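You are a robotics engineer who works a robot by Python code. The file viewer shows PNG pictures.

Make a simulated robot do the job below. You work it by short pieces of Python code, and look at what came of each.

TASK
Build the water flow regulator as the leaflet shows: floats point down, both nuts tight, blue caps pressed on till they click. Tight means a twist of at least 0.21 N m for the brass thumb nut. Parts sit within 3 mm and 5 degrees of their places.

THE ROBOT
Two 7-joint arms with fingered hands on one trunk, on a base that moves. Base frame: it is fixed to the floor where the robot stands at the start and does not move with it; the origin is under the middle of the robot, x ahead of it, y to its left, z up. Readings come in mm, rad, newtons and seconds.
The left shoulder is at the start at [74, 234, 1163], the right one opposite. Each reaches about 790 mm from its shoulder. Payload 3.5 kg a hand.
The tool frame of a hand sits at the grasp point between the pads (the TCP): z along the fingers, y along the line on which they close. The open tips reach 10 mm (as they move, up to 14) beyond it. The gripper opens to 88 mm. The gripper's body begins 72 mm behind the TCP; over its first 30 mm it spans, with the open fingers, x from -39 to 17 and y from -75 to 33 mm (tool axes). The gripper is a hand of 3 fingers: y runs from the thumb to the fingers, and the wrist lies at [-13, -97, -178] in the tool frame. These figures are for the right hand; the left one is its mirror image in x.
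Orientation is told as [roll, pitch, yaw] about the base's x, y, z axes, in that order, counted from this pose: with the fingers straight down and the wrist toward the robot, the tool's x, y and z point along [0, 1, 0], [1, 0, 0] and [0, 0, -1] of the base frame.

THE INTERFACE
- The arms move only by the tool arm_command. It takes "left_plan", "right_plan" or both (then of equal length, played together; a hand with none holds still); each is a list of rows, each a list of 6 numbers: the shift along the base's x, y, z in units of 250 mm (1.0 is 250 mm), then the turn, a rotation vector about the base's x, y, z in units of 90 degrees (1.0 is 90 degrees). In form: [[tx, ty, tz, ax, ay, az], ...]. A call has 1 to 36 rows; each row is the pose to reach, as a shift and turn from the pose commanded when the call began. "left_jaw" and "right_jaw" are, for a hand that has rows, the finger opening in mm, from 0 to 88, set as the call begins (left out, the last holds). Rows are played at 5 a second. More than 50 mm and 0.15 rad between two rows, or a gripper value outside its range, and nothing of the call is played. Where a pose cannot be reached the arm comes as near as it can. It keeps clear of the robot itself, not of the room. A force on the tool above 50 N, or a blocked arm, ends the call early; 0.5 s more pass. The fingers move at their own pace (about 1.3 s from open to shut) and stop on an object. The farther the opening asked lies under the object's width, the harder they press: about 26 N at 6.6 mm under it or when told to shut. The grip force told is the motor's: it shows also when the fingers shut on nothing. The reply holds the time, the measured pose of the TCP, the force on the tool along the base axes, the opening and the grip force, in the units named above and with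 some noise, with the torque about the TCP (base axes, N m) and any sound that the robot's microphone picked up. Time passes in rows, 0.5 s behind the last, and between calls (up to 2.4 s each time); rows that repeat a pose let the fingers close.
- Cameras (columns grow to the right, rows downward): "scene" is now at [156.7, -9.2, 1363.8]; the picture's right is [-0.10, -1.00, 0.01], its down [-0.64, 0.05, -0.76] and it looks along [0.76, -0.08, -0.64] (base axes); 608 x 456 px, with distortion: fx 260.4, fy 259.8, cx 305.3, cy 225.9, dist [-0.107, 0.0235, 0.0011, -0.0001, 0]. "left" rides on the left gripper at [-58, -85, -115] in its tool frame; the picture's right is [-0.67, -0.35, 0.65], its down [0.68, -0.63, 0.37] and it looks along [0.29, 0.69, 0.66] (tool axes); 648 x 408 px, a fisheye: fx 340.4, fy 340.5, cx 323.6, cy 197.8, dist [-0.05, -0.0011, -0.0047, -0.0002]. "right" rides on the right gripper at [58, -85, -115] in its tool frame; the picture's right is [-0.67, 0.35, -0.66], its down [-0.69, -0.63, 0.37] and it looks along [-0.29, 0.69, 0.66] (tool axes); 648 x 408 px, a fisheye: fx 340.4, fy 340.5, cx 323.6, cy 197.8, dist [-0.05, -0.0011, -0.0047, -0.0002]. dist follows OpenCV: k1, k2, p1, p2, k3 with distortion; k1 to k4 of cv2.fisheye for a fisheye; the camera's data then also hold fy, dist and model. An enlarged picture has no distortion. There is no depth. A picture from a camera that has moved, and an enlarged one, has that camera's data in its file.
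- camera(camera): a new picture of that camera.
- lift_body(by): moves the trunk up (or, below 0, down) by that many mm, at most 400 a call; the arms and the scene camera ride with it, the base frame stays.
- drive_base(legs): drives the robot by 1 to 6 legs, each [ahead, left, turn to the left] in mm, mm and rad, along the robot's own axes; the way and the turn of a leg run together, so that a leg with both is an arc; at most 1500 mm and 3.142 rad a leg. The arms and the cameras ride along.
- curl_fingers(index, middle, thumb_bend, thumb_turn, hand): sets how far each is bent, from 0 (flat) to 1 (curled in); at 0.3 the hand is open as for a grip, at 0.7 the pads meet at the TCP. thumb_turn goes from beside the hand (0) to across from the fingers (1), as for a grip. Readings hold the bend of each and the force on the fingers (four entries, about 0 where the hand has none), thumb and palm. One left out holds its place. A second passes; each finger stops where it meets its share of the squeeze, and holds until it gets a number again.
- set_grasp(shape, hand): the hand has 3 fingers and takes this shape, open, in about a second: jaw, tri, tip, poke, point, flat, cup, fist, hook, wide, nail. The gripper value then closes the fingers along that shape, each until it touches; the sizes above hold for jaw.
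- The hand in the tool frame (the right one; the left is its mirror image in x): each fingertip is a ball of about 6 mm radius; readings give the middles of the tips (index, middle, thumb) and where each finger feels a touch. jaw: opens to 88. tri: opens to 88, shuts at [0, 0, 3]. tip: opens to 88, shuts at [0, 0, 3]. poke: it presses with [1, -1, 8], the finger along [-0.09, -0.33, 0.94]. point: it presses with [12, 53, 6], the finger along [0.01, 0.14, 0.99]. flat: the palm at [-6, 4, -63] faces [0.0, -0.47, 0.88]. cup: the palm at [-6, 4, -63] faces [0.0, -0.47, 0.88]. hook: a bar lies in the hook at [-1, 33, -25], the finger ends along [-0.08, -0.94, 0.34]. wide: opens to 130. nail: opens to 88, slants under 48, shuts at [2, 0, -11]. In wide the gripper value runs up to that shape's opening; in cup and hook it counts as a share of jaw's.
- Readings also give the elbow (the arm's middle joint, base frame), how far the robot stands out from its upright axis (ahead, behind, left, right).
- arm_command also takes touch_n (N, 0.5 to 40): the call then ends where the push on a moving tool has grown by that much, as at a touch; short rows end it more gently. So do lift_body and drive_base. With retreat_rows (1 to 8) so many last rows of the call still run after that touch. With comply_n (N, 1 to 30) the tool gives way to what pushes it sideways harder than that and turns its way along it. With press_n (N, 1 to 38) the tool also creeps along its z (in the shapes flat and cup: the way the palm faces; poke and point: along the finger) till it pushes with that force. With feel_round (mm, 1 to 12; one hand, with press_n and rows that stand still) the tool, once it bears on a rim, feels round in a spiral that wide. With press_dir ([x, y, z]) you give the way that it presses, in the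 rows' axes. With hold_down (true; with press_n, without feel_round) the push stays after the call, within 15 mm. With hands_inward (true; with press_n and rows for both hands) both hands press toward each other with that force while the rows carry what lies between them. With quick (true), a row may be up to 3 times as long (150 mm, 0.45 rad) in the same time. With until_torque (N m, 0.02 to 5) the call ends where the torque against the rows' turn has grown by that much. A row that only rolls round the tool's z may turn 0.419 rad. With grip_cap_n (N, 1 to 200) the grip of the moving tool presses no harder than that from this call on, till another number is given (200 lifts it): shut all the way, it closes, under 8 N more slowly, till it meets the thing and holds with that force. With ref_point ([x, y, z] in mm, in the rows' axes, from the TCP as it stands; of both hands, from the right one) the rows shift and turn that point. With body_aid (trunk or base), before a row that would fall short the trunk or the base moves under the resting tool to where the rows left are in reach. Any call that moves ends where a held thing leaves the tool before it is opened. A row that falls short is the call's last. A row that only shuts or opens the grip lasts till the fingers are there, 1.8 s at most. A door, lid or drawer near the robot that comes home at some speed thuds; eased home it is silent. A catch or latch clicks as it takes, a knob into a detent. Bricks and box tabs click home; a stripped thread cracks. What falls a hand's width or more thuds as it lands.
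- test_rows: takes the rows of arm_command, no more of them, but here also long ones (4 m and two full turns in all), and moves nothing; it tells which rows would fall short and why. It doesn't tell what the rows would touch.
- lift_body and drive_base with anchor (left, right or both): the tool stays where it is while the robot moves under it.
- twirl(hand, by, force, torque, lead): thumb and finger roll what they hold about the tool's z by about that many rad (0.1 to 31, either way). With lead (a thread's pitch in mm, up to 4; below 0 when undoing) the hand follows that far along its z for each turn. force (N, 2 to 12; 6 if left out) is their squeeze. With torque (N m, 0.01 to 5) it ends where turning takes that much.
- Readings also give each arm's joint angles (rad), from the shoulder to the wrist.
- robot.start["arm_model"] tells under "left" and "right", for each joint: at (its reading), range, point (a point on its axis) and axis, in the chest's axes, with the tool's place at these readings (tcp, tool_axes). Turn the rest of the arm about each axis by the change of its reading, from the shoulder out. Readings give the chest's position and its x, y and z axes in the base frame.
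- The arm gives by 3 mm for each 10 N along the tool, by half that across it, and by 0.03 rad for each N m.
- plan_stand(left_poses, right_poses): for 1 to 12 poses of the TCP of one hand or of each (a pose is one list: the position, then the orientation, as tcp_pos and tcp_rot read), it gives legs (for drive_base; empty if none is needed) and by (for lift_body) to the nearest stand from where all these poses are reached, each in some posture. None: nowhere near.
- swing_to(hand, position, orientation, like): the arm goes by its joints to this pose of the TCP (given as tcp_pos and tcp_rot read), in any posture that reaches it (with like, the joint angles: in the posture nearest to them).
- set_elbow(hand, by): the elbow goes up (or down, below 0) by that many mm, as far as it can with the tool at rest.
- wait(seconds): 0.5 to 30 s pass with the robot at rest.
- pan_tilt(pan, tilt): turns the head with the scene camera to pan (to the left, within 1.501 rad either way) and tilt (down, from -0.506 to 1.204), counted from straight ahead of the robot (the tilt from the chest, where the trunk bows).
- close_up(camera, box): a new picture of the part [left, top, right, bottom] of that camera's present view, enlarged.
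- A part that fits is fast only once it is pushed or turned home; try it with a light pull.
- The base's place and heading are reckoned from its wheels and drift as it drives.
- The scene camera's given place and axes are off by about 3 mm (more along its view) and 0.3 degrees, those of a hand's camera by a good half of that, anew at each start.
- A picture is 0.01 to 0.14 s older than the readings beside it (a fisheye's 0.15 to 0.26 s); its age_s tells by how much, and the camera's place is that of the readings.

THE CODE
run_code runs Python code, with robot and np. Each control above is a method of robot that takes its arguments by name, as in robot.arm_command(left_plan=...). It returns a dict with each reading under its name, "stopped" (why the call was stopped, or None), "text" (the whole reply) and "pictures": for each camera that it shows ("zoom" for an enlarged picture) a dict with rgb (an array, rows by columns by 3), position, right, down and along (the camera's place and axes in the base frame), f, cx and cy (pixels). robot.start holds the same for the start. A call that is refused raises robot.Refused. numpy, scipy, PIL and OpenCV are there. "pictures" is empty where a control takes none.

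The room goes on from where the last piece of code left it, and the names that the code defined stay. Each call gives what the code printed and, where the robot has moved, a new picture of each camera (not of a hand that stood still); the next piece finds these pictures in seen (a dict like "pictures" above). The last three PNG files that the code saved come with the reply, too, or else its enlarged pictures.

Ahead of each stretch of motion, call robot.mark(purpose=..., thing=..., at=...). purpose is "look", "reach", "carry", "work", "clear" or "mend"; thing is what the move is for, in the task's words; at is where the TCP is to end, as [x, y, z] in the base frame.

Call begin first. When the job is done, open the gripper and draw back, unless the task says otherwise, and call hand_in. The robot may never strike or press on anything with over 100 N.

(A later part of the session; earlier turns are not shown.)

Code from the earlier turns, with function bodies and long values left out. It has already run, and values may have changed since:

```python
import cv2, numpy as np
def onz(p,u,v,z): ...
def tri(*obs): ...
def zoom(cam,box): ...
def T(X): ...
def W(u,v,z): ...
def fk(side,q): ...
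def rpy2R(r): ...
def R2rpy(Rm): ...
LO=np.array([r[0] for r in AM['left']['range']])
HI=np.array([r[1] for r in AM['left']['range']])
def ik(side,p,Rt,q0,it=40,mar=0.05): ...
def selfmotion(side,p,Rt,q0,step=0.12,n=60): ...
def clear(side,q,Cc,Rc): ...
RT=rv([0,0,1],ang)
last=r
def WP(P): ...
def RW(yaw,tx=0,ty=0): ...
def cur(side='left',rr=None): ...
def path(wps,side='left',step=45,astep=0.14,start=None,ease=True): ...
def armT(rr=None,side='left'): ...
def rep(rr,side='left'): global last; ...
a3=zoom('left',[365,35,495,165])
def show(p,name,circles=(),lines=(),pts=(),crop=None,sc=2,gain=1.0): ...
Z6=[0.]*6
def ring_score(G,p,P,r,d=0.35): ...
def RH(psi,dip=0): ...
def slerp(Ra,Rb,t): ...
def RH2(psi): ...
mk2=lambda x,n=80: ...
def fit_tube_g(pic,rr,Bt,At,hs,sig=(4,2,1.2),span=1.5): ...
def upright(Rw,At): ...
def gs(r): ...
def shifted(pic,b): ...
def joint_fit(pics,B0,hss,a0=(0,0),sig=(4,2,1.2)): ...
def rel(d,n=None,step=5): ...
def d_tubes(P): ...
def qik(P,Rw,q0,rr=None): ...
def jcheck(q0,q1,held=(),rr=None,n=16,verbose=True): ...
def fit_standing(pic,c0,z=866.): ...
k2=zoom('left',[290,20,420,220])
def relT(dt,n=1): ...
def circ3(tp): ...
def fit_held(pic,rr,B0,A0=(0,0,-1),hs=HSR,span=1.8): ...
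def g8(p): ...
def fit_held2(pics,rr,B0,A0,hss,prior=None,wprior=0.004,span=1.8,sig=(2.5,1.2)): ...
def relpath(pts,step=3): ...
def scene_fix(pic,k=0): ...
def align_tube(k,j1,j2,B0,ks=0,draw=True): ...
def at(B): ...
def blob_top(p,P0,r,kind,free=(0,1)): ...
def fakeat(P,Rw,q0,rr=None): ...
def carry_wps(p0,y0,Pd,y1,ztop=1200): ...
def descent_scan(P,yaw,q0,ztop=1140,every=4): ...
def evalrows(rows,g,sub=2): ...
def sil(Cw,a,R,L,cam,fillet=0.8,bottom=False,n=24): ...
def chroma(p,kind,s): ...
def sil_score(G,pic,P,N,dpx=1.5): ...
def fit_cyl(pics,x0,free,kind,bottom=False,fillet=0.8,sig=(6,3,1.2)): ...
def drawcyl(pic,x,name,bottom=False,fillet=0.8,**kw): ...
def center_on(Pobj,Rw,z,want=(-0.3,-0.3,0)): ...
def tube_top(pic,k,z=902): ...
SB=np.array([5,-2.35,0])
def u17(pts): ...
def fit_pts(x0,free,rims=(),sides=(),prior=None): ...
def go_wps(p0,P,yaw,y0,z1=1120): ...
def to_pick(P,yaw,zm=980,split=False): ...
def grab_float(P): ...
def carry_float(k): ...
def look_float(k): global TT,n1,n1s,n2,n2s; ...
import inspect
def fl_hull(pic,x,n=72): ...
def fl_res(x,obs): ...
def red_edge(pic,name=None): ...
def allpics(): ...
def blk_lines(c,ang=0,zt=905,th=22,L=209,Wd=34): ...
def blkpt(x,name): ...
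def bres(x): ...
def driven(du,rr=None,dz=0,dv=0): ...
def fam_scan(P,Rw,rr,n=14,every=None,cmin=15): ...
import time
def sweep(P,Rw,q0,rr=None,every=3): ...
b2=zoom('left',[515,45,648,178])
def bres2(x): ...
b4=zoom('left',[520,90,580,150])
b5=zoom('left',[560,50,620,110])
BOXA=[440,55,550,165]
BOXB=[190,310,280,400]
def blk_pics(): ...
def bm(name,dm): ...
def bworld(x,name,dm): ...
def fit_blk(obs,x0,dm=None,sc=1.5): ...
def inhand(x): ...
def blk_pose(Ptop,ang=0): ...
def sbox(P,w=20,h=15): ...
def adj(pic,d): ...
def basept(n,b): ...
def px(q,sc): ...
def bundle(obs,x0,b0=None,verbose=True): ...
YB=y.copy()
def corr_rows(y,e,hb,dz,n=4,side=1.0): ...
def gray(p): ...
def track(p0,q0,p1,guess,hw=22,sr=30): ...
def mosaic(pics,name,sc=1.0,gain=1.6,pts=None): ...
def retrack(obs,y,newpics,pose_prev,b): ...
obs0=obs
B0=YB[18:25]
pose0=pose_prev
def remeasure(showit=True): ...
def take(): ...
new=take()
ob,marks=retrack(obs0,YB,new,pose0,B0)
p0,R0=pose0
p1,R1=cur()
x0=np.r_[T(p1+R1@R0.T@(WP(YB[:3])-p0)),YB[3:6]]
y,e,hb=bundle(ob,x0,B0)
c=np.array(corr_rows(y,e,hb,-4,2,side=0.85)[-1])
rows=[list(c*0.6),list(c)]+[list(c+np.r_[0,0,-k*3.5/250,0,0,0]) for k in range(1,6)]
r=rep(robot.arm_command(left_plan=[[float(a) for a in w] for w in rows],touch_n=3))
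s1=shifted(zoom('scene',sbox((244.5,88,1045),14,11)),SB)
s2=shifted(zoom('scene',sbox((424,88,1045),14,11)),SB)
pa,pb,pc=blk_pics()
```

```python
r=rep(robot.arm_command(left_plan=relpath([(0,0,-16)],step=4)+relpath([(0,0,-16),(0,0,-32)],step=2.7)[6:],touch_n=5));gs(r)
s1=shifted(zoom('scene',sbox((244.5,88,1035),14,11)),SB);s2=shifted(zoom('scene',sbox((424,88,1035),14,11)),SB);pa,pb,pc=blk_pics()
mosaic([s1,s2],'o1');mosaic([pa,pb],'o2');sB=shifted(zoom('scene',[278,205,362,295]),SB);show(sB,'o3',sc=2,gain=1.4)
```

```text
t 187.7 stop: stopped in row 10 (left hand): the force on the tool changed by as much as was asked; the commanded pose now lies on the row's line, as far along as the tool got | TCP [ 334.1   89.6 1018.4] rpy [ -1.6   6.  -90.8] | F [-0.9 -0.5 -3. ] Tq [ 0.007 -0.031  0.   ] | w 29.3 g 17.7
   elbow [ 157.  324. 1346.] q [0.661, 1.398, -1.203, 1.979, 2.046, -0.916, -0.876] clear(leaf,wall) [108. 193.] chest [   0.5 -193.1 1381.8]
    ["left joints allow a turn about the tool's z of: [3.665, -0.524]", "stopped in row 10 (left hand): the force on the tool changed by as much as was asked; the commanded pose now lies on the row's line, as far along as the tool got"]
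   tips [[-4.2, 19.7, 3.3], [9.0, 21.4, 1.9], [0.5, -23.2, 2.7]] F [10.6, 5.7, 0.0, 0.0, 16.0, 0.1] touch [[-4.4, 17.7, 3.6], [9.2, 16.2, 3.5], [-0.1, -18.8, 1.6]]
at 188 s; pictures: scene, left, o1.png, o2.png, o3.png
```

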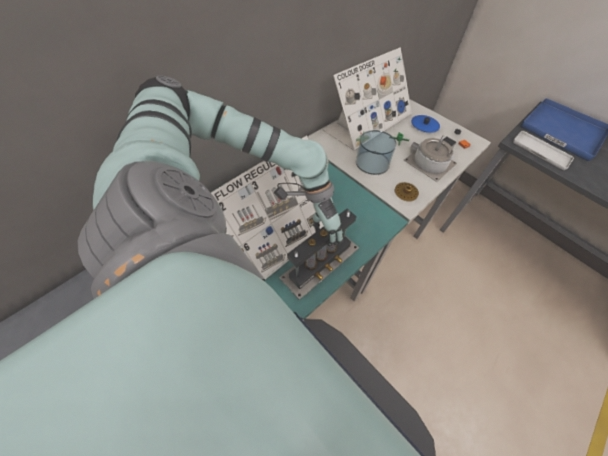

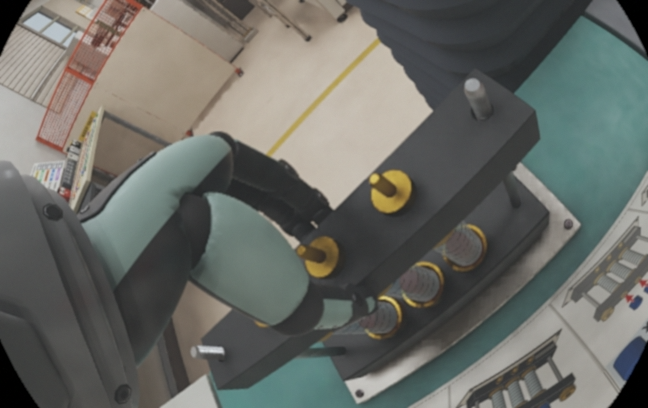

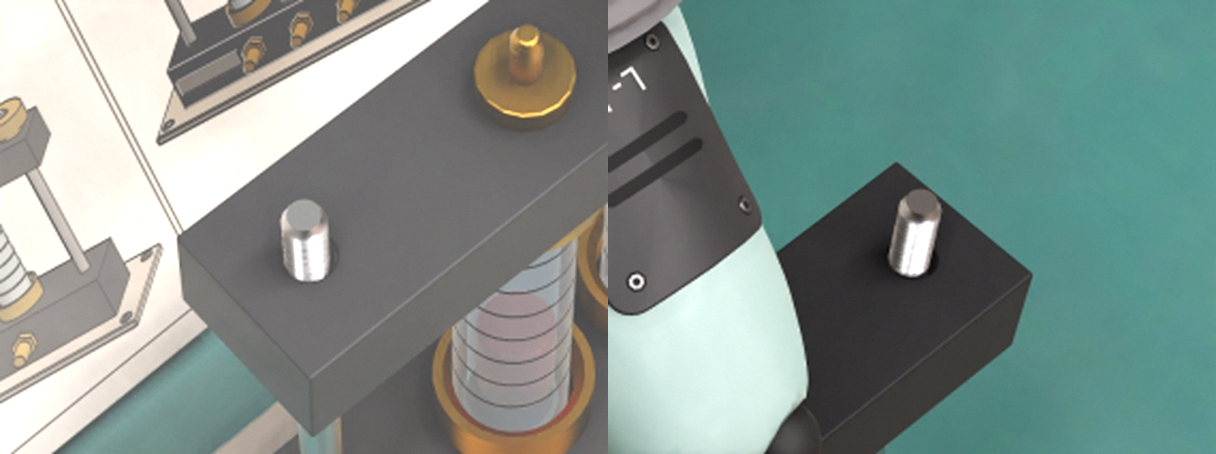

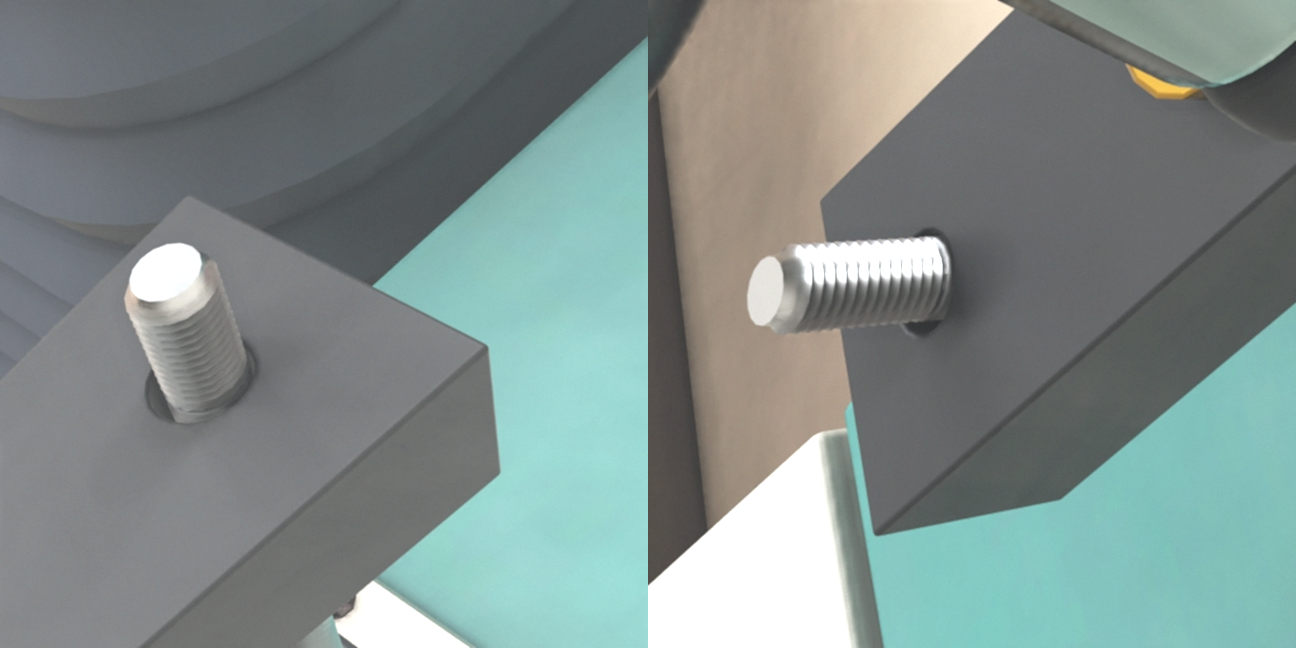

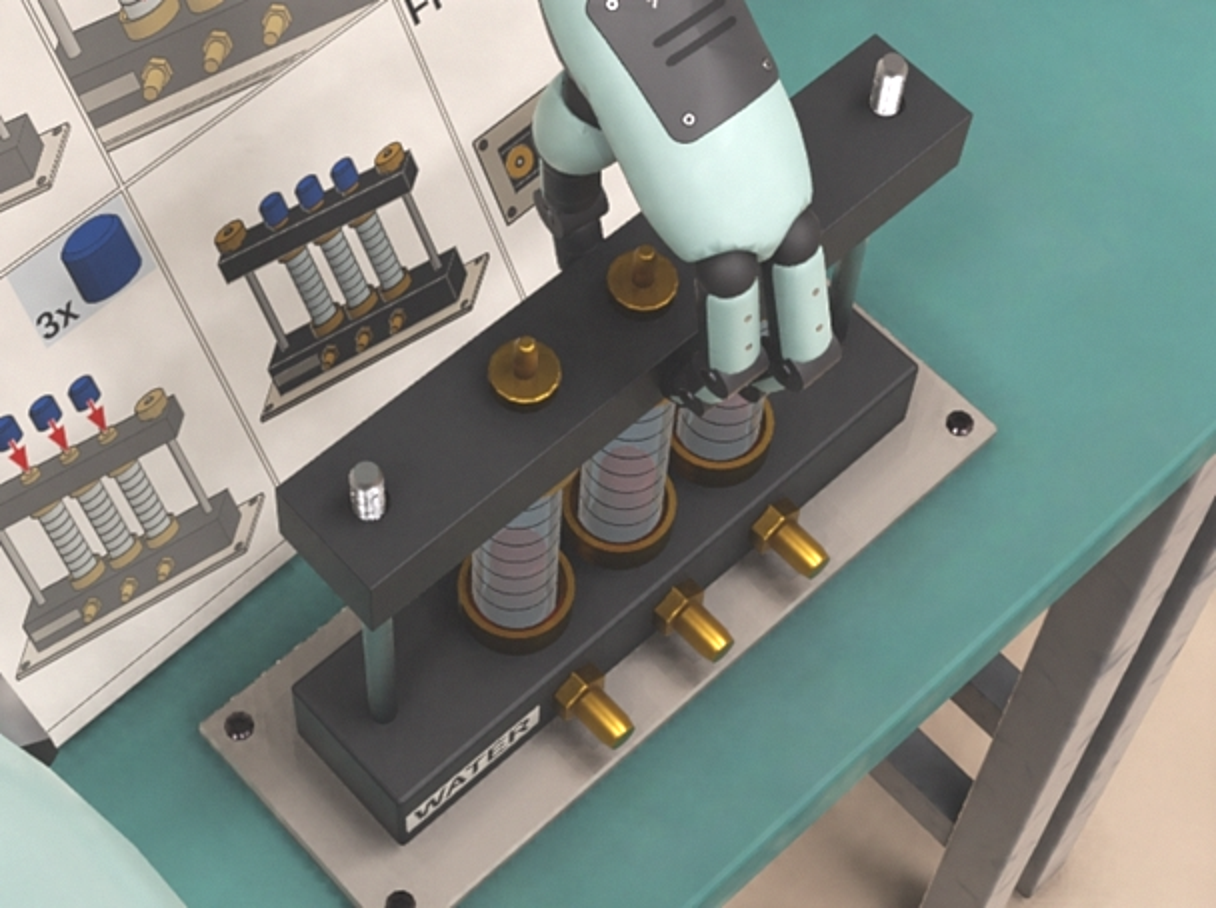

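```python
robot.mark(purpose='work',thing='top block, pressed home on the tubes',at=list(W(334,89.5,1015)))
r=rep(robot.arm_command(left_plan=[Z6]*5,press_n=7,press_dir=[0,0,-1]));gs(r)
s1=shifted(zoom('scene',sbox((244.5,88,1035),14,11)),SB);s2=shifted(zoom('scene',sbox((424,88,1035),14,11)),SB);pa,pb,pc=blk_pics()
mosaic([s1,s2],'o1');mosaic([pa,pb],'o2')
rt=robot.camera(camera='right')['pictures']['right'];print(T(rt['position']));show(rt,'o3',sc=1.5)
```

```text
t 188.8 stop: None | TCP [ 333.7   88.8 1017.5] rpy [ -1.5   5.9 -90.7] | F [0.5 0.5 5.4] Tq [-0.036  0.002  0.01 ] | w 29.3 g 18.3
   elbow [ 156.  328. 1347.] q [0.658, 1.393, -1.201, 1.974, 2.044, -0.913, -0.883] clear(leaf,wall) [108. 193.] chest [  -0.6 -193.  1382.3]
    ["left joints allow a turn about the tool's z of: [3.665, -0.524]"]
   tips [[-4.2, 19.7, 3.3], [9.0, 21.4, 1.9], [0.5, -23.2, 2.7]] F [10.4, 6.2, 0.0, 0.0, 17.0, 0.0] touch [[-4.0, 17.0, 2.8], [8.1, 17.3, 2.6], [-0.5, -18.7, 1.6]]
[ 358.451 -358.838 1484.4  ]
at 189 s; pictures: scene, o1.png, o2.png, o3.png
```

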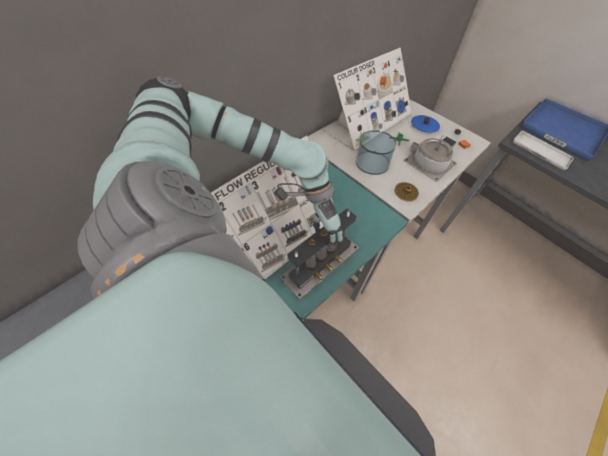

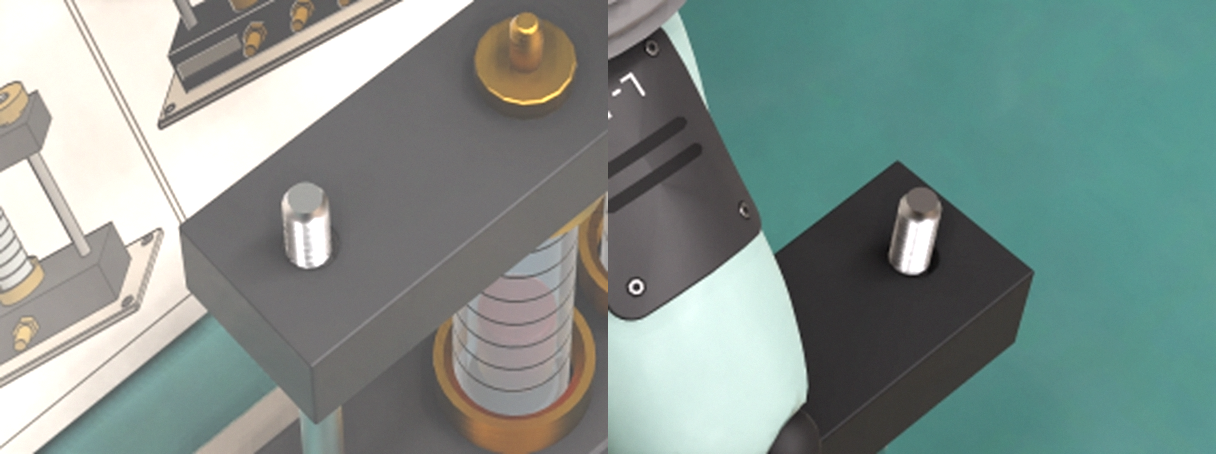

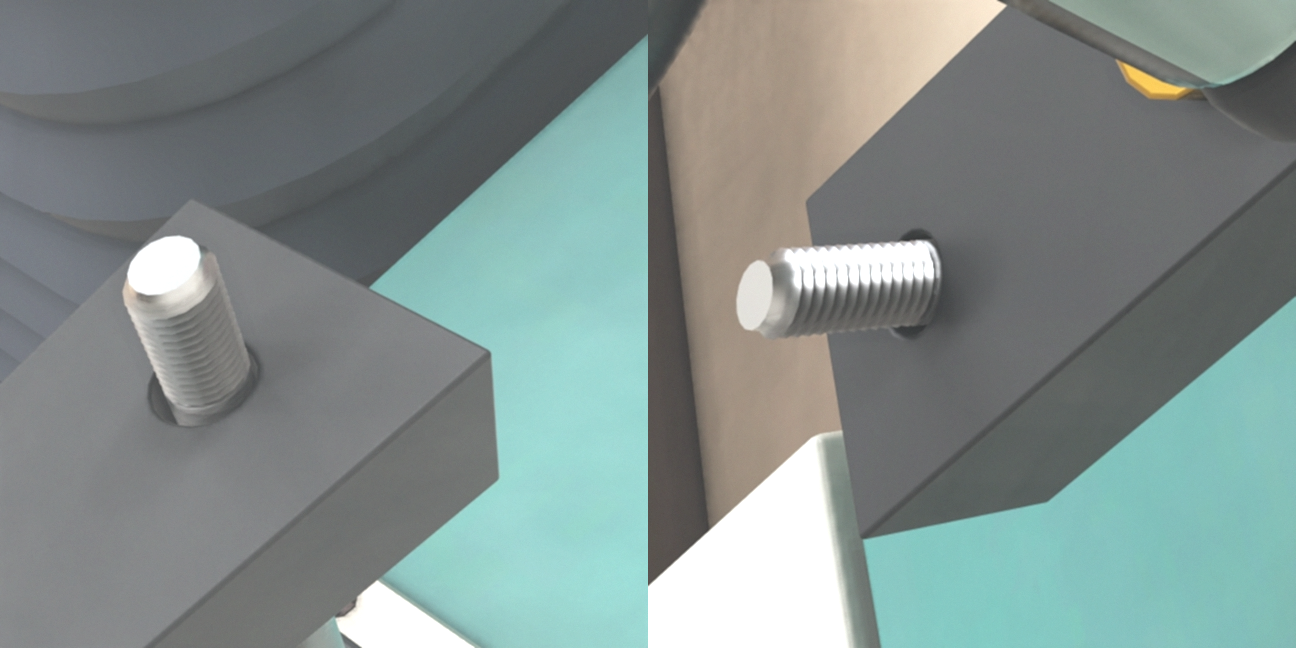

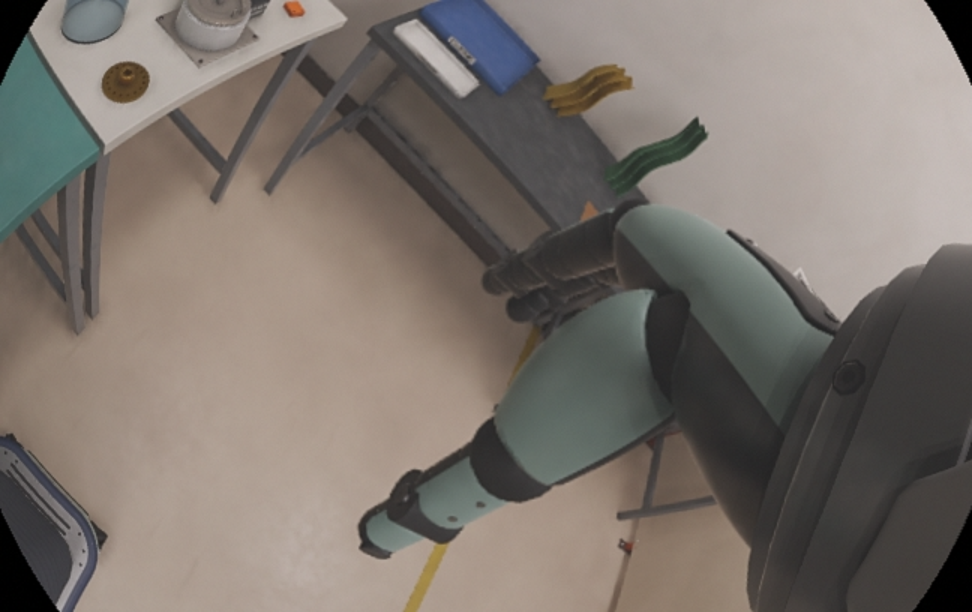

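```python
b2_=b2
# nut centres from several stored views (top hole centre)
def tri_px(*o): 
    X,e=tri(*[(p,*px(q,s)) for p,q,s in o]);return T(X).round(1),e
print('n1',tri_px((b4,(362,428),1.3),(k2,(385,414),2),(a3,(286,765),2)))
print('n2',tri_px((b5,(332,450),1.3),(k2,(353,289),2),(a3,(252,600),2)))
print('c3',tri_px((b2,(1013,1125),2),(k2,(555,66),2),(a3,(511,411),2)))
def best(P,yaw,rr,fam_sign=-1,tx=0):
    Cc,Rc=armT(rr);Rw=RW(yaw,tx);p=Rc.T@(np.array(P,float)-Cc);Rt=Rc.T@RT.T@Rw;res=[]
    for q0 in ([0.2,1.2,-0.6,1.2,1.8,-0.9,np.radians(yaw)*1.0+0.3],[0.6,1.3,-1.2,2.0,1.9,-0.9,np.radians(yaw)+0.8]):
        q=ik('left',p,Rt,np.array(q0),80)
        if q is None or q[5]*fam_sign<0: continue
        f=selfmotion('left',p,Rt,q,step=0.2,n=16)
        for q in f:
            c=min(clear('left',q,Cc,Rc));m=np.minimum(q-LO,HI-q).min();res.append((min(c,50)+100*min(m,0.35),c,m,(Cc+Rc@fk('left',q)[2][3])[2],q))
        break
    if not res: return None
    return max(res,key=lambda a:a[0])
t0=time.time()
for nm,P,yaws in (('n1',(487,494,878),(0,20,40,60)),('n2',(545,489,878),(0,20,40,60)),('c3',(540,415,882),(-20,0,20,40))):
    for du in (100,150,200,250):
        g=driven(du);s=''
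        for yaw in yaws:
            b=best(P,yaw,g);s+=' | %d: '%yaw+('-' if b is None else 'c%d m%.2f ez%d'%(b[1],b[2],b[3]))
        print(nm,du,s)
print(time.time()-t0)
```

```text
n1 (array([480.7, 492.5, 886.6]), [1.11, 2.12, 2.79])
n2 (array([539.1, 486.8, 887.1]), [1.24, 1.98, 2.87])
c3 (array([539.4, 414.2, 888.1]), [1.24, 2.05, 2.98])
n1 100  | 0: - | 20: - | 40: - | 60: -
n1 150  | 0: - | 20: - | 40: - | 60: -
n1 200  | 0: - | 20: - | 40: - | 60: -
n1 250  | 0: - | 20: - | 40: - | 60: -
n2 100  | 0: - | 20: - | 40: - | 60: -
n2 150  | 0: - | 20: - | 40: - | 60: -
n2 200  | 0: - | 20: - | 40: - | 60: -
n2 250  | 0: - | 20: - | 40: - | 60: -
c3 100  | -20: - | 0: - | 20: - | 40: -
c3 150  | -20: - | 0: - | 20: - | 40: -
c3 200  | -20: - | 0: - | 20: - | 40: -
c3 250  | -20: - | 0: - | 20: - | 40: -
10.162208557128906
at 189 s; pictures: none, as the robot has not moved
```

```python
t0=time.time()
for nm,P,yaws in (('rod1',(244.5,88,1045),(-60,-90,-120,-150)),('rod2',(424.5,88,1045),(-30,-60,-90,-120)),('sp3',(374.5,88,1050),(-60,-90,-120,-150))):
    for du in (0,50,100,150,200,250):
        g=driven(du);s=''
        for yaw in yaws:
            b=best(P,yaw,g);s+=' | %d: '%yaw+('-' if b is None else 'c%d m%.2f ez%d'%(b[1],b[2],b[3]))
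        print(nm,du,s)
for nm,P,yaws in (('c1',(182,445,882),(-30,-10,10,30)),('c2',(153,488,882),(0,15,30,45))):
    for du in (-50,0,50,100):
        g=driven(du);s=''
        for yaw in yaws:
            b=best(P,yaw,g);s+=' | %d: '%yaw+('-' if b is None else 'c%d m%.2f ez%d'%(b[1],b[2],b[3]))
        print(nm,du,s)
print(time.time()-t0)
```

```text
rod1 0  | -60: c52 m0.29 ez1235 | -90: c136 m0.21 ez1455 | -120: c125 m0.12 ez1455 | -150: -
rod1 50  | -60: c53 m0.13 ez1236 | -90: c58 m0.06 ez1241 | -120: - | -150: -
rod1 100  | -60: - | -90: - | -120: - | -150: -
rod1 150  | -60: - | -90: - | -120: - | -150: -
rod1 200  | -60: - | -90: - | -120: - | -150: -
rod1 250  | -60: - | -90: - | -120: - | -150: -
rod2 0  | -30: c98 m0.50 ez1270 | -60: c115 m0.47 ez1283 | -90: c125 m0.45 ez1292 | -120: c125 m0.44 ez1295
rod2 50  | -30: c91 m0.53 ez1271 | -60: c106 m0.50 ez1283 | -90: c117 m0.49 ez1293 | -120: c120 m0.44 ez1297
rod2 100  | -30: c92 m0.58 ez1275 | -60: c103 m0.54 ez1284 | -90: c112 m0.49 ez1292 | -120: c117 m0.37 ez1297
rod2 150  | -30: c99 m0.41 ez1282 | -60: c103 m0.38 ez1286 | -90: c136 m0.31 ez1446 | -120: c125 m0.21 ez1449
rod2 200  | -30: c68 m0.25 ez1250 | -60: c52 m0.22 ez1235 | -90: c136 m0.15 ez1465 | -120: -
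rod2 250  | -30: c59 m0.10 ez1241 | -60: c54 m0.07 ez1237 | -90: - | -120: -
sp3 0  | -60: c108 m0.48 ez1286 | -90: c120 m0.48 ez1296 | -120: c123 m0.43 ez1301 | -150: c97 m0.35 ez1276
sp3 50  | -60: c105 m0.52 ez1287 | -90: c115 m0.48 ez1296 | -120: c120 m0.36 ez1300 | -150: c123 m0.24 ez1460
sp3 100  | -60: c106 m0.37 ez1289 | -90: c139 m0.30 ez1449 | -120: c128 m0.20 ez1469 | -150: c123 m0.09 ez1463
sp3 150  | -60: c55 m0.21 ez1238 | -90: c139 m0.14 ez1468 | -120: - | -150: -
sp3 200  | -60: - | -90: - | -120: - | -150: -
sp3 250  | -60: - | -90: - | -120: - | -150: -
c1 -50  | -30: c20 m0.26 ez1229 | -10: - | 10: - | 30: -
c1 0  | -30: c20 m0.35 ez1227 | -10: c11 m0.52 ez1229 | 10: c15 m0.47 ez1213 | 30: c15 m0.43 ez1231
c1 50  | -30: c20 m0.37 ez1222 | -10: c11 m0.52 ez1238 | 10: c15 m0.68 ez1231 | 30: c15 m0.43 ez1242
c1 100  | -30: c20 m0.33 ez1231 | -10: c11 m0.48 ez1248 | 10: c15 m0.41 ez1267 | 30: c15 m0.43 ez1251
c2 -50  | 0: - | 15: - | 30: - | 45: -
c2 0  | 0: - | 15: - | 30: - | 45: -
c2 50  | 0: - | 15: - | 30: - | 45: -
c2 100  | 0: c-31 m0.33 ez1213 | 15: - | 30: - | 45: -
15.892484664916992
at 189 s; pictures: none, as the robot has not moved
```

```python
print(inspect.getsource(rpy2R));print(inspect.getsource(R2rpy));print(R0)
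import dis,types
used=set()
for k,f in list(globals().items()):
    if isinstance(f,types.FunctionType) and f.__globals__ is globals():
        def walk(c):
            for i in dis.get_instructions(c):
                if i.opname=='LOAD_GLOBAL': used.add(i.argval)
            for cc in c.co_consts:
                if isinstance(cc,types.CodeType): walk(cc)
        walk(f.__code__)
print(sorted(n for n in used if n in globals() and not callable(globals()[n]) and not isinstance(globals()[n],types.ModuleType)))
```

```text
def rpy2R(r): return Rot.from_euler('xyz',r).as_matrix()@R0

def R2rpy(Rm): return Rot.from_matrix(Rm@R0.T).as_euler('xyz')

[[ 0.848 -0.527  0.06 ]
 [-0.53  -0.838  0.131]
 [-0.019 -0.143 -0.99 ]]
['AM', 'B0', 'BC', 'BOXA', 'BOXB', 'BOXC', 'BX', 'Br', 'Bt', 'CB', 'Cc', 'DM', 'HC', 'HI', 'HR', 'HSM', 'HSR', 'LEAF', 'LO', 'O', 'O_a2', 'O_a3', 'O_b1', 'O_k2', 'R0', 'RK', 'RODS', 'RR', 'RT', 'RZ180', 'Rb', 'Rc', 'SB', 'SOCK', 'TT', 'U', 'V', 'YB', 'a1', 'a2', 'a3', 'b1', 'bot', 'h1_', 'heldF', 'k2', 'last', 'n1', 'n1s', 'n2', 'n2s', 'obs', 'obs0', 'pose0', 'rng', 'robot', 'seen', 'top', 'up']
at 189 s; pictures: none, as the robot has not moved
```

```python
R0=np.array([[0,1,0],[1,0,0],[0,0,-1.]]).T
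rep(last)
t0=time.time()
for nm,P,yaws,dus in (('n1',(483,493,880),(0,20,40,60),(100,150,200,250)),('n2',(541,488,880),(0,20,40,60),(150,200,250,300)),('c3',(540,415,882),(-20,0,20,40),(150,200,250,300))):
    for du in dus:
        g=driven(du);s=''
        for yaw in yaws:
            b=best(P,yaw,g);s+=' | %d: '%yaw+('-' if b is None else 'c%d m%.2f ez%d'%(b[1],b[2],b[3]))
        print(nm,du,s)
print(time.time()-t0)
```

```text
t 188.8 stop: None | TCP [ 333.7   88.8 1017.5] rpy [ -1.5   5.9 -90.7] | F [0.5 0.5 5.4] Tq [-0.036  0.002  0.01 ] | w 29.3 g 18.3
   elbow [ 156.  328. 1347.] q [0.658, 1.393, -1.201, 1.974, 2.044, -0.913, -0.883] clear(leaf,wall) [108. 193.] chest [  -0.6 -193.  1382.3]
    ["left joints allow a turn about the tool's z of: [3.665, -0.524]"]
n1 100  | 0: - | 20: c10 m0.29 ez1220 | 40: c29 m0.41 ez1267 | 60: c19 m0.73 ez1276
n1 150  | 0: - | 20: c34 m0.36 ez1240 | 40: c44 m0.45 ez1286 | 60: c31 m0.79 ez1294
n1 200  | 0: c24 m0.33 ez1221 | 20: c40 m0.45 ez1247 | 40: c47 m0.79 ez1290 | 60: c38 m0.37 ez1313
n1 250  | 0: c24 m0.42 ez1221 | 20: c42 m0.41 ez1253 | 40: c47 m0.95 ez1289 | 60: c41 m0.47 ez1313
n2 150  | 0: - | 20: c8 m0.31 ez1221 | 40: c26 m0.66 ez1267 | 60: c15 m0.72 ez1275
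n2 200  | 0: - | 20: c32 m0.39 ez1241 | 40: c41 m0.40 ez1288 | 60: c28 m0.79 ez1294
n2 250  | 0: c25 m0.35 ez1221 | 20: c43 m0.33 ez1254 | 40: c48 m0.45 ez1296 | 60: c35 m0.50 ez1309
n2 300  | 0: c26 m0.44 ez1222 | 20: c42 m0.44 ez1255 | 40: c49 m0.47 ez1300 | 60: c38 m0.36 ez1318
c3 150  | -20: c6 m0.38 ez1217 | 0: c19 m0.39 ez1243 | 20: c-10 m1.01 ez1271 | 40: c-1 m0.84 ez1298
c3 200  | -20: c22 m0.37 ez1227 | 0: c19 m0.48 ez1250 | 20: c-10 m1.17 ez1286 | 40: c3 m0.60 ez1312
c3 250  | -20: c31 m0.32 ez1238 | 0: c19 m0.41 ez1260 | 20: c-10 m1.05 ez1292 | 40: c5 m0.39 ez1323
c3 300  | -20: c29 m0.40 ez1238 | 0: c19 m0.37 ez1266 | 20: c-10 m0.65 ez1241 | 40: c5 m0.42 ez1324
7.687408208847046
at 189 s; pictures: none, as the robot has not moved
```

```python
t0=time.time()
for nm,P,yaws in (('rod1',(244.5,88,1045),(-60,-90,-120,-150)),('rod2',(424.5,88,1045),(-30,-60,-90,-120)),('sp3',(374.5,88,1050),(-60,-90,-120,-150))):
    for du in (0,50,100,150,200,250):
        g=driven(du);s=''
        for yaw in yaws:
            b=best(P,yaw,g);s+=' | %d: '%yaw+('-' if b is None else 'c%d m%.2f ez%d'%(b[1],b[2],b[3]))
        print(nm,du,s)
for nm,P,yaws in (('c1',(182,445,882),(-30,-10,10,30)),('c2',(153,488,882),(0,15,30,45))):
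    for du in (0,50,100,200):
        g=driven(du);s=''
        for yaw in yaws:
            b=best(P,yaw,g);s+=' | %d: '%yaw+('-' if b is None else 'c%d m%.2f ez%d'%(b[1],b[2],b[3]))
        print(nm,du,s)
print(time.time()-t0)
```

```text
rod1 0  | -60: c79 m0.15 ez1251 | -90: c55 m0.28 ez1228 | -120: c88 m0.36 ez1320 | -150: c99 m0.41 ez1305
rod1 50  | -60: - | -90: c69 m0.16 ez1244 | -120: c57 m0.24 ez1239 | -150: c59 m0.26 ez1241
rod1 100  | -60: - | -90: - | -120: c71 m0.12 ez1253 | -150: c59 m0.12 ez1241
rod1 150  | -60: - | -90: - | -120: - | -150: -
rod1 200  | -60: - | -90: - | -120: - | -150: -
rod1 250  | -60: - | -90: - | -120: - | -150: -
rod2 0  | -30: c100 m0.48 ez1287 | -60: c92 m0.67 ez1276 | -90: c88 m0.67 ez1271 | -120: c88 m0.44 ez1276
rod2 50  | -30: c72 m0.33 ez1094 | -60: c100 m0.49 ez1295 | -90: c95 m0.68 ez1284 | -120: c88 m0.48 ez1283
rod2 100  | -30: c63 m0.19 ez1104 | -60: c63 m0.35 ez1246 | -90: c101 m0.50 ez1302 | -120: c88 m0.54 ez1294
rod2 150  | -30: c55 m0.07 ez1238 | -60: c70 m0.22 ez1253 | -90: c101 m0.35 ez1306 | -120: c88 m0.46 ez1308
rod2 200  | -30: - | -60: c87 m0.10 ez1270 | -90: c60 m0.23 ez1243 | -120: c62 m0.32 ez1245
rod2 250  | -30: - | -60: - | -90: c98 m0.12 ez1291 | -120: c71 m0.18 ez1253
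sp3 0  | -60: c103 m0.48 ez1298 | -90: c99 m0.67 ez1287 | -120: c91 m0.47 ez1285 | -150: c98 m0.35 ez1278
sp3 50  | -60: c67 m0.34 ez1249 | -90: c105 m0.49 ez1305 | -120: c91 m0.53 ez1297 | -150: c102 m0.41 ez1299
sp3 100  | -60: c75 m0.21 ez1257 | -90: c81 m0.35 ez1262 | -120: c91 m0.45 ez1311 | -150: c102 m0.48 ez1304
sp3 150  | -60: c93 m0.09 ez1276 | -90: c65 m0.22 ez1247 | -120: c66 m0.31 ez1248 | -150: c52 m0.35 ez1235
sp3 200  | -60: - | -90: c103 m0.11 ez1298 | -120: c51 m0.18 ez1234 | -150: c49 m0.20 ez1232
sp3 250  | -60: - | -90: - | -120: - | -150: -
c1 0  | -30: c26 m0.46 ez1217 | -10: c45 m0.38 ez1240 | 10: c33 m0.49 ez1261 | 30: c9 m0.52 ez1241
c1 50  | -30: c26 m0.42 ez1222 | -10: c38 m0.34 ez1244 | 10: c33 m0.38 ez1264 | 30: c9 m0.39 ez1258
c1 100  | -30: c22 m0.37 ez1226 | -10: c28 m0.30 ez1246 | 10: c21 m0.35 ez1257 | 30: -
c1 200  | -30: c17 m0.29 ez1227 | -10: c6 m0.35 ez1233 | 10: c2 m0.25 ez1252 | 30: -
c2 0  | 0: c30 m0.50 ez1222 | 15: c50 m0.60 ez1224 | 30: - | 45: c41 m0.36 ez1311
c2 50  | 0: c29 m0.46 ez1223 | 15: c47 m0.45 ez1242 | 30: - | 45: c41 m0.44 ez1303
c2 100  | 0: c29 m0.30 ez1232 | 15: c33 m0.38 ez1242 | 30: - | 45: c32 m0.30 ez1291
c2 200  | 0: c10 m0.32 ez1219 | 15: c2 m0.36 ez1227 | 30: - | 45: -
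17.747066497802734
at 189 s; pictures: none, as the robot has not moved
```

```python
robot.mark(purpose='clear',thing='top block',at=list(W(334,95,1085)))
r=rep(robot.arm_command(left_plan=[Z6]*2+path([((333.7,88.8,1050),None),((334,97,1085),RW(-86,4))],step=30),left_jaw=52));gs(r)
sB=shifted(zoom('scene',[278,205,362,295]),SB);show(sB,'o1',sc=2,gain=1.4)
hD=zoom('left',[400,90,580,270]);show(hD,'o2',sc=1.5,gain=1.5)
```

```text
t 193.6 stop: None | TCP [ 334.7   96.2 1080.8] rpy [ -0.    4.3 -85.9] | F [0.2 0.4 0.4] Tq [ 0.012  0.019 -0.02 ] | w 52.4 g 0.1
   elbow [ 133.  338. 1393.] q [0.686, 1.566, -1.124, 2.107, 2.155, -0.899, -0.834] clear(leaf,wall) [132. 181.] chest [  -0.5 -192.7 1382.2]
    ["left joints allow a turn about the tool's z of: [3.84, -0.524]"]
   tips [[-5.4, 30.8, 3.1], [8.7, 31.4, 3.4], [0.3, -32.4, 3.2]] F [0.0, 0.1, 0.0, 0.0, 0.0, 0.1] touch None
at 194 s; pictures: scene, right, left, o1.png, o2.png
```

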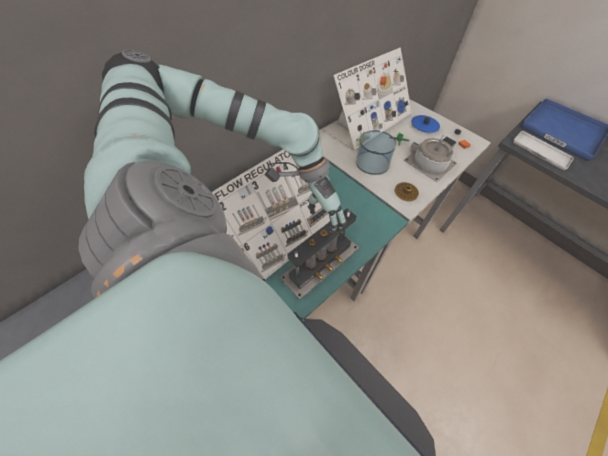

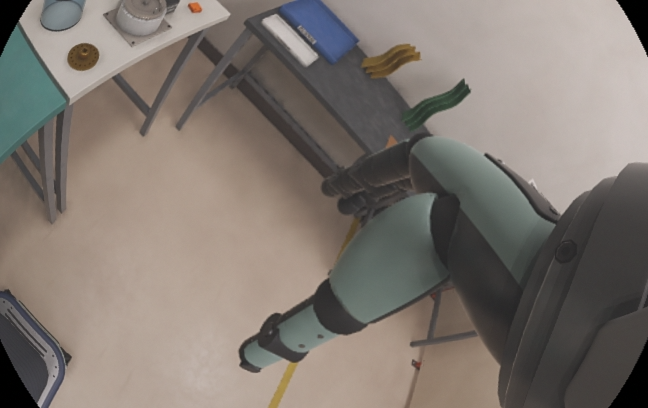

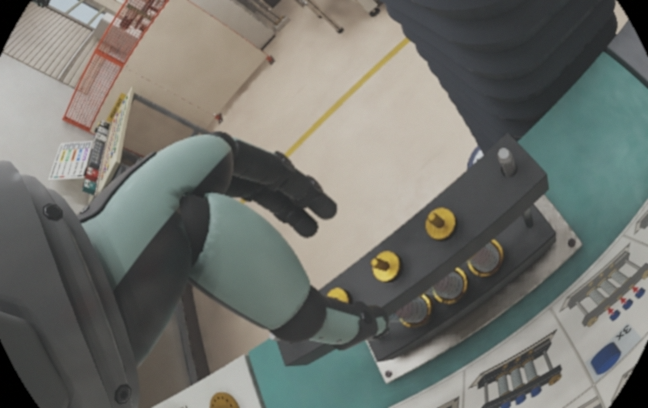

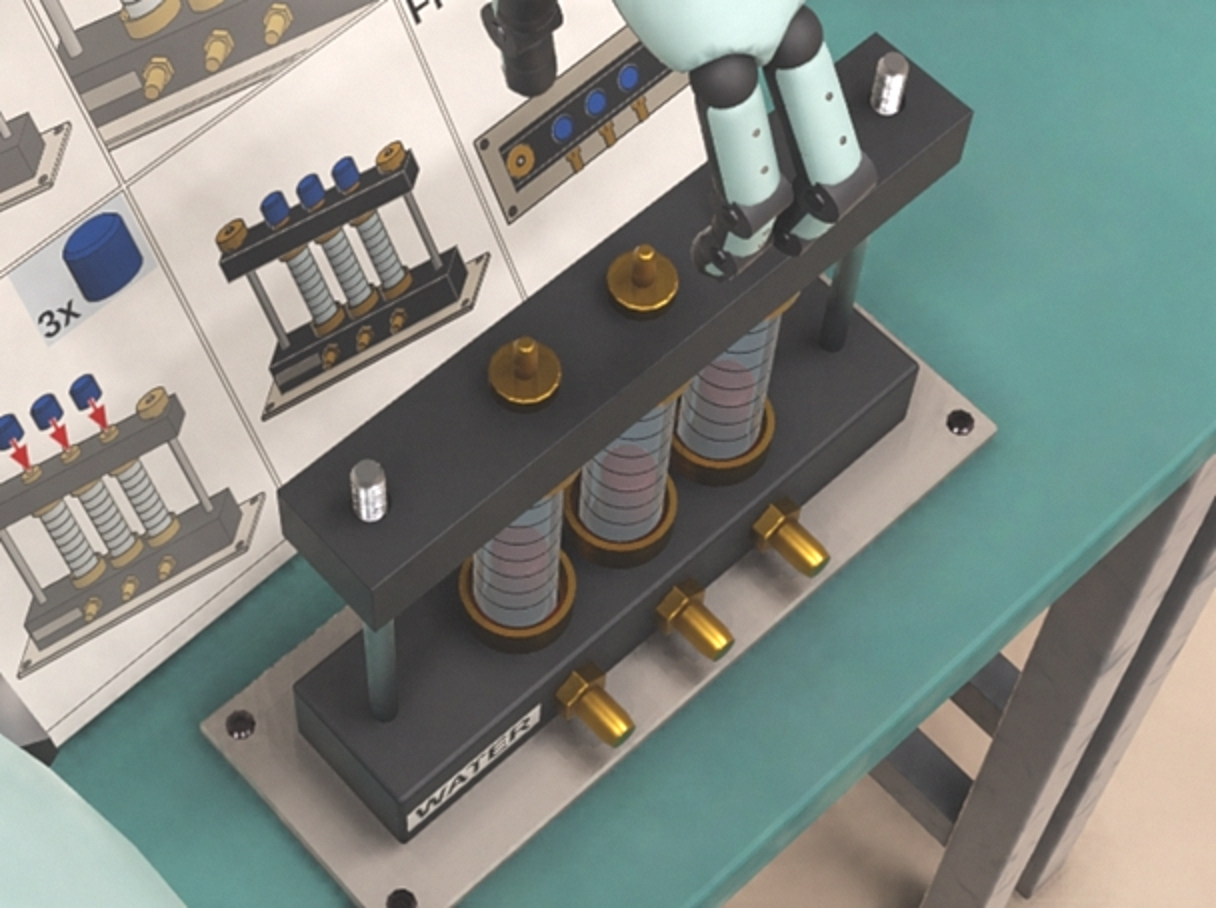

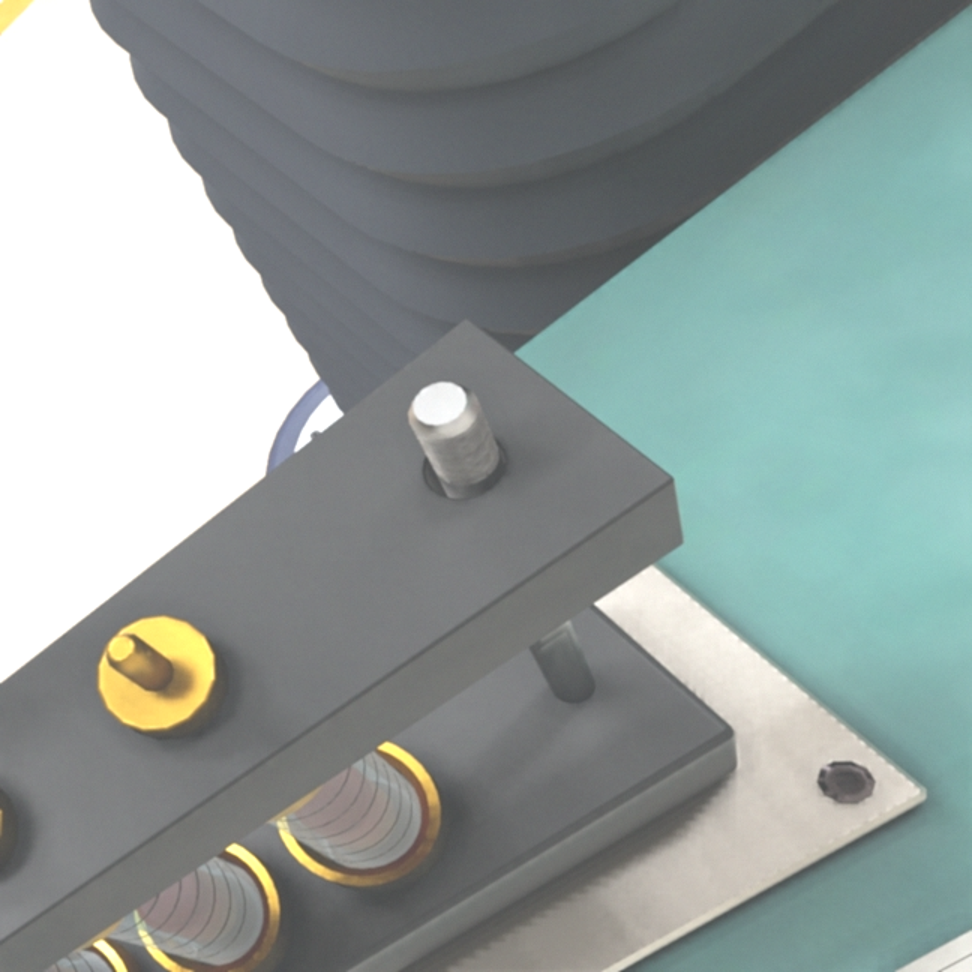

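```python
hE=zoom('left',[265,225,425,385]);show(hE,'o1',sc=1.5,gain=1.5)
obs=[('h',hD,1.5,{'Bw-+':(846,779),'Bc-+':(736,733),'c++t':(465,319),'c+-t':(674,479),'c+-b':(683,542),'s2':(121,649),'k2':(157,674),'R1':([(411,425),(556,695)],[(480,402),(594,680)])}),
('s',sB,2,{'Bw-+':(239,725),'Bw+-':(960,421),'Bc-+':(294,691),'Bc--':(402,794),'Bc+-':(919,367),'c+-t':(279,491),'c++t':(372,591),'c++b':(375,627),'c--t':(876,33),'c-+t':(973,112),'c-+b':(962,160),'s2':(524,345),'k2':(525,371),'s1':(646,251),'k1':(643,279),'R1':([(351,475),(371,712)],[(385,475),(397,710)]),'R2':([(879,65),(820,340)],[(909,67),(846,345)])})]
y,e,hb=bundle(obs,[334.5,88,1027,0,0,np.pi],B0)
X,er=tri((adj(hD,y[6:12]),*px((440,404),1.5)),(adj(sB,y[12:18]),*px((368,471),2)));print('rod1 top',T(X),er)
for p_,d_,q,s in ((hD,y[6:12],(440,404),1.5),(sB,y[12:18],(368,471),2),(sB,y[12:18],(894,62),2)):
    for z in (1042,1044,1046): print(z,T(onz(adj(p_,d_),*px(q,s),z)).round(2),end=' ')
    print()
print(armT()[1].round(3));print(last['text'])
```

```text
rms 0.35 max 1.25 base []
hand d [ 1.59 -1.21 -1.38] [-0.23  0.17 -0.42] scene d [-0.64 -1.49  2.4 ] [ 0.21  0.06 -0.27]
block top [ 335.42   88.61 1026.79] rot err deg [ 0.06 -0.32 -0.17]
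hole bottoms rel rods [  1.06   0.89 -40.42] [  1.05   0.36 -39.42]
rod1 top [ 244.708   88.15  1044.184] [0.04, 0.04]
1042 [ 244.28   87.08 1042.  ] 1044 [ 244.64   88.08 1044.  ] 1046 [ 245.     89.08 1046.  ] 
1042 [ 245.45   89.07 1042.  ] 1044 [ 244.8    88.21 1044.  ] 1046 [ 244.16   87.35 1046.  ] 
1042 [ 426.45   89.47 1042.  ] 1044 [ 425.14   88.6  1044.  ] 1046 [ 423.82   87.74 1046.  ] 
[[ 1.     0.001  0.001]
 [-0.001  1.     0.   ]
 [-0.001 -0.     1.   ]]
time: 193.6
left_tcp_pos: [1321.0, -347.6, 1080.8]
left_tcp_rot: [0.0, 0.075, -2.045]
left_ft_force: [0.4, 0.2, 0.4]
left_ft_torque: [0.02, 0.01, -0.02]
left_gripper_width: 52.4
left_gripper_force: 0.1
left_shape: jaw
left_bend: [0.47, 0.46, 0.46, 0.99]
left_finger forces: [0.0, 0.1, 0.0, 0.0, 0.0, 0.1]
left_fingertips: [[-5.4, 30.8, 3.1], [8.7, 31.4, 3.4], [0.3, -32.4, 3.2]]
left_joint angles: [0.686, 1.566, -1.124, 2.107, 2.155, -0.899, -0.834]
left_elbow: [1274.4, -36.5, 1392.9]
right_tcp_pos: [1146.9, -841.5, 1376.9]
right_tcp_rot: [-0.004, -0.001, -0.546]
right_ft_force: [-0.4, 1.1, -0.1]
right_ft_torque: [0.0, 0.0, 0.02]
right_gripper_width: 87.3
right_gripper_force: 0.0
right_shape: jaw
right_bend: [0.3, 0.3, 0.3, 0.97]
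right_finger forces: [0.0, 0.0, 0.1, 0.0, 0.0, 0.0]
right_fingertips: [[5.2, 49.0, 2.6], [-9.4, 50.2, 2.7], [-0.2, -49.2, 1.0]]
right_joint angles: [1.583, 1.435, -1.037, 2.171, -2.238, 1.763, -2.553]
right_elbow: [808.8, -938.5, 1495.2]
left joints allow a turn about the tool's z of: [3.84, -0.524]
trunk travel left (down, up): [-457.0, -2.0]
robot x, y, heading: [906.8, -435.2, -0.547]
stands out: [479.0, 265.0, 601.0, 543.0]
chest position: [884.5, -420.4, 1382.2]
chest axes: [[0.8543, -0.5198, -0.0013], [0.5198, 0.8543, -0.0004], [0.0013, -0.0003, 1.0]]
head pan, tilt: [0.85, 0.979]
at 194 s; pictures: o1.png
```

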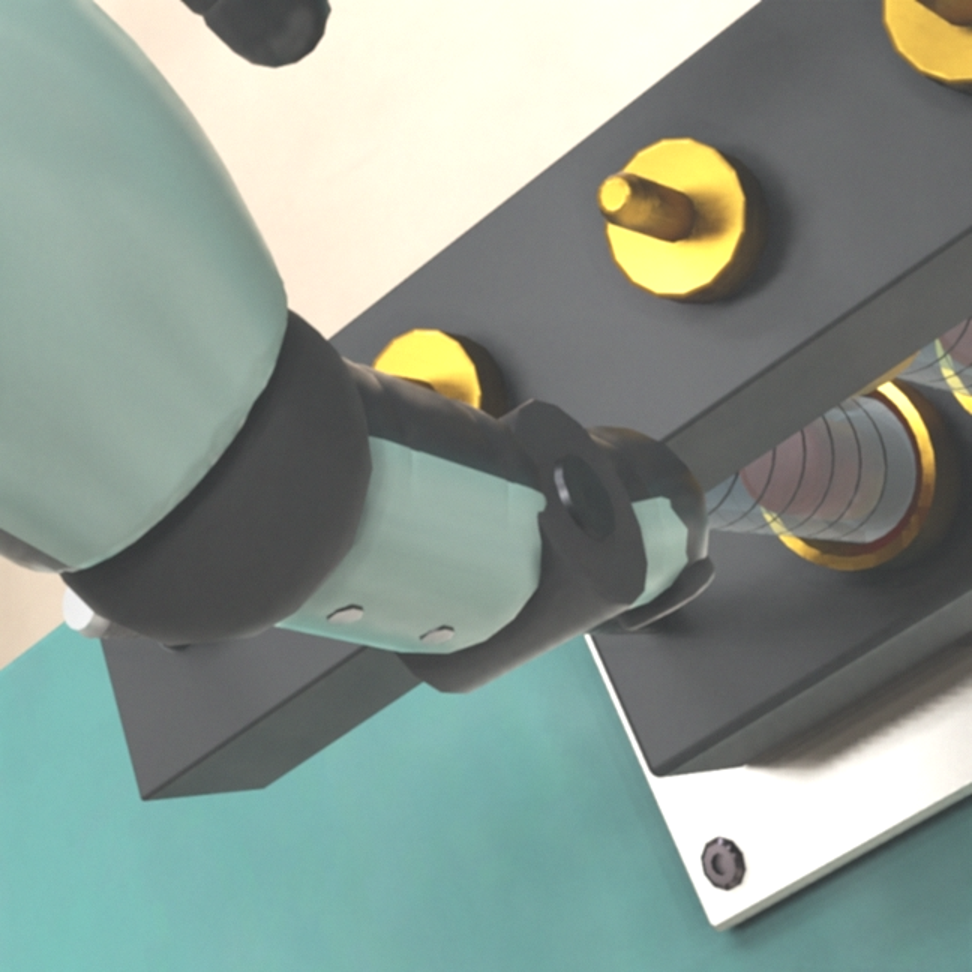

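```python
RODS=[(244.5,88,1044.2),(424.5,88,1044.2),(294.5,88,1046),(334.5,88,1046),(374.5,88,1046)]
sBA=sB;yA=y.copy()
robot.mark(purpose='reach',thing='brass thumb nut',at=list(W(483,493,878)))
r=rep(robot.drive_base(legs=[[175,0,0]]))
print([l for l in r['text'].split('\n') if l.startswith(('robot x','chest'))])
sB=shifted(zoom('scene',sbox((334,88,960),50,45)),SB)
show(sB,'o1',sc=2,gain=1.4,pts=[T(basept(n,B0)) for n in ('w-+','w--','w+-','c--','c+-','c-+')]+[RODS[0],RODS[1]])
```

```text
t 195.6 stop: None | TCP [ 513.9   98.2 1078.9] rpy [ -0.1   4.4 -85.6] | F [ 0.5 -0.6 -0.2] Tq [-0.034 -0.021  0.02 ] | w 52.4 g 0.1
   elbow [ 312.  335. 1394.] q [0.688, 1.566, -1.126, 2.105, 2.157, -0.899, -0.834] clear(leaf,wall) [130. 182.] chest [ 181.2 -194.2 1381.3]
['robot x, y, heading: [1063.9, -527.5, -0.541]', 'chest position: [1039.0, -516.0, 1381.3]', 'chest axes: [[0.8575, -0.5144, -0.0038], [0.5144, 0.8576, -0.0005], [0.0035, -0.0015, 1.0]]']
at 196 s; pictures: scene, right, left, o1.png
```

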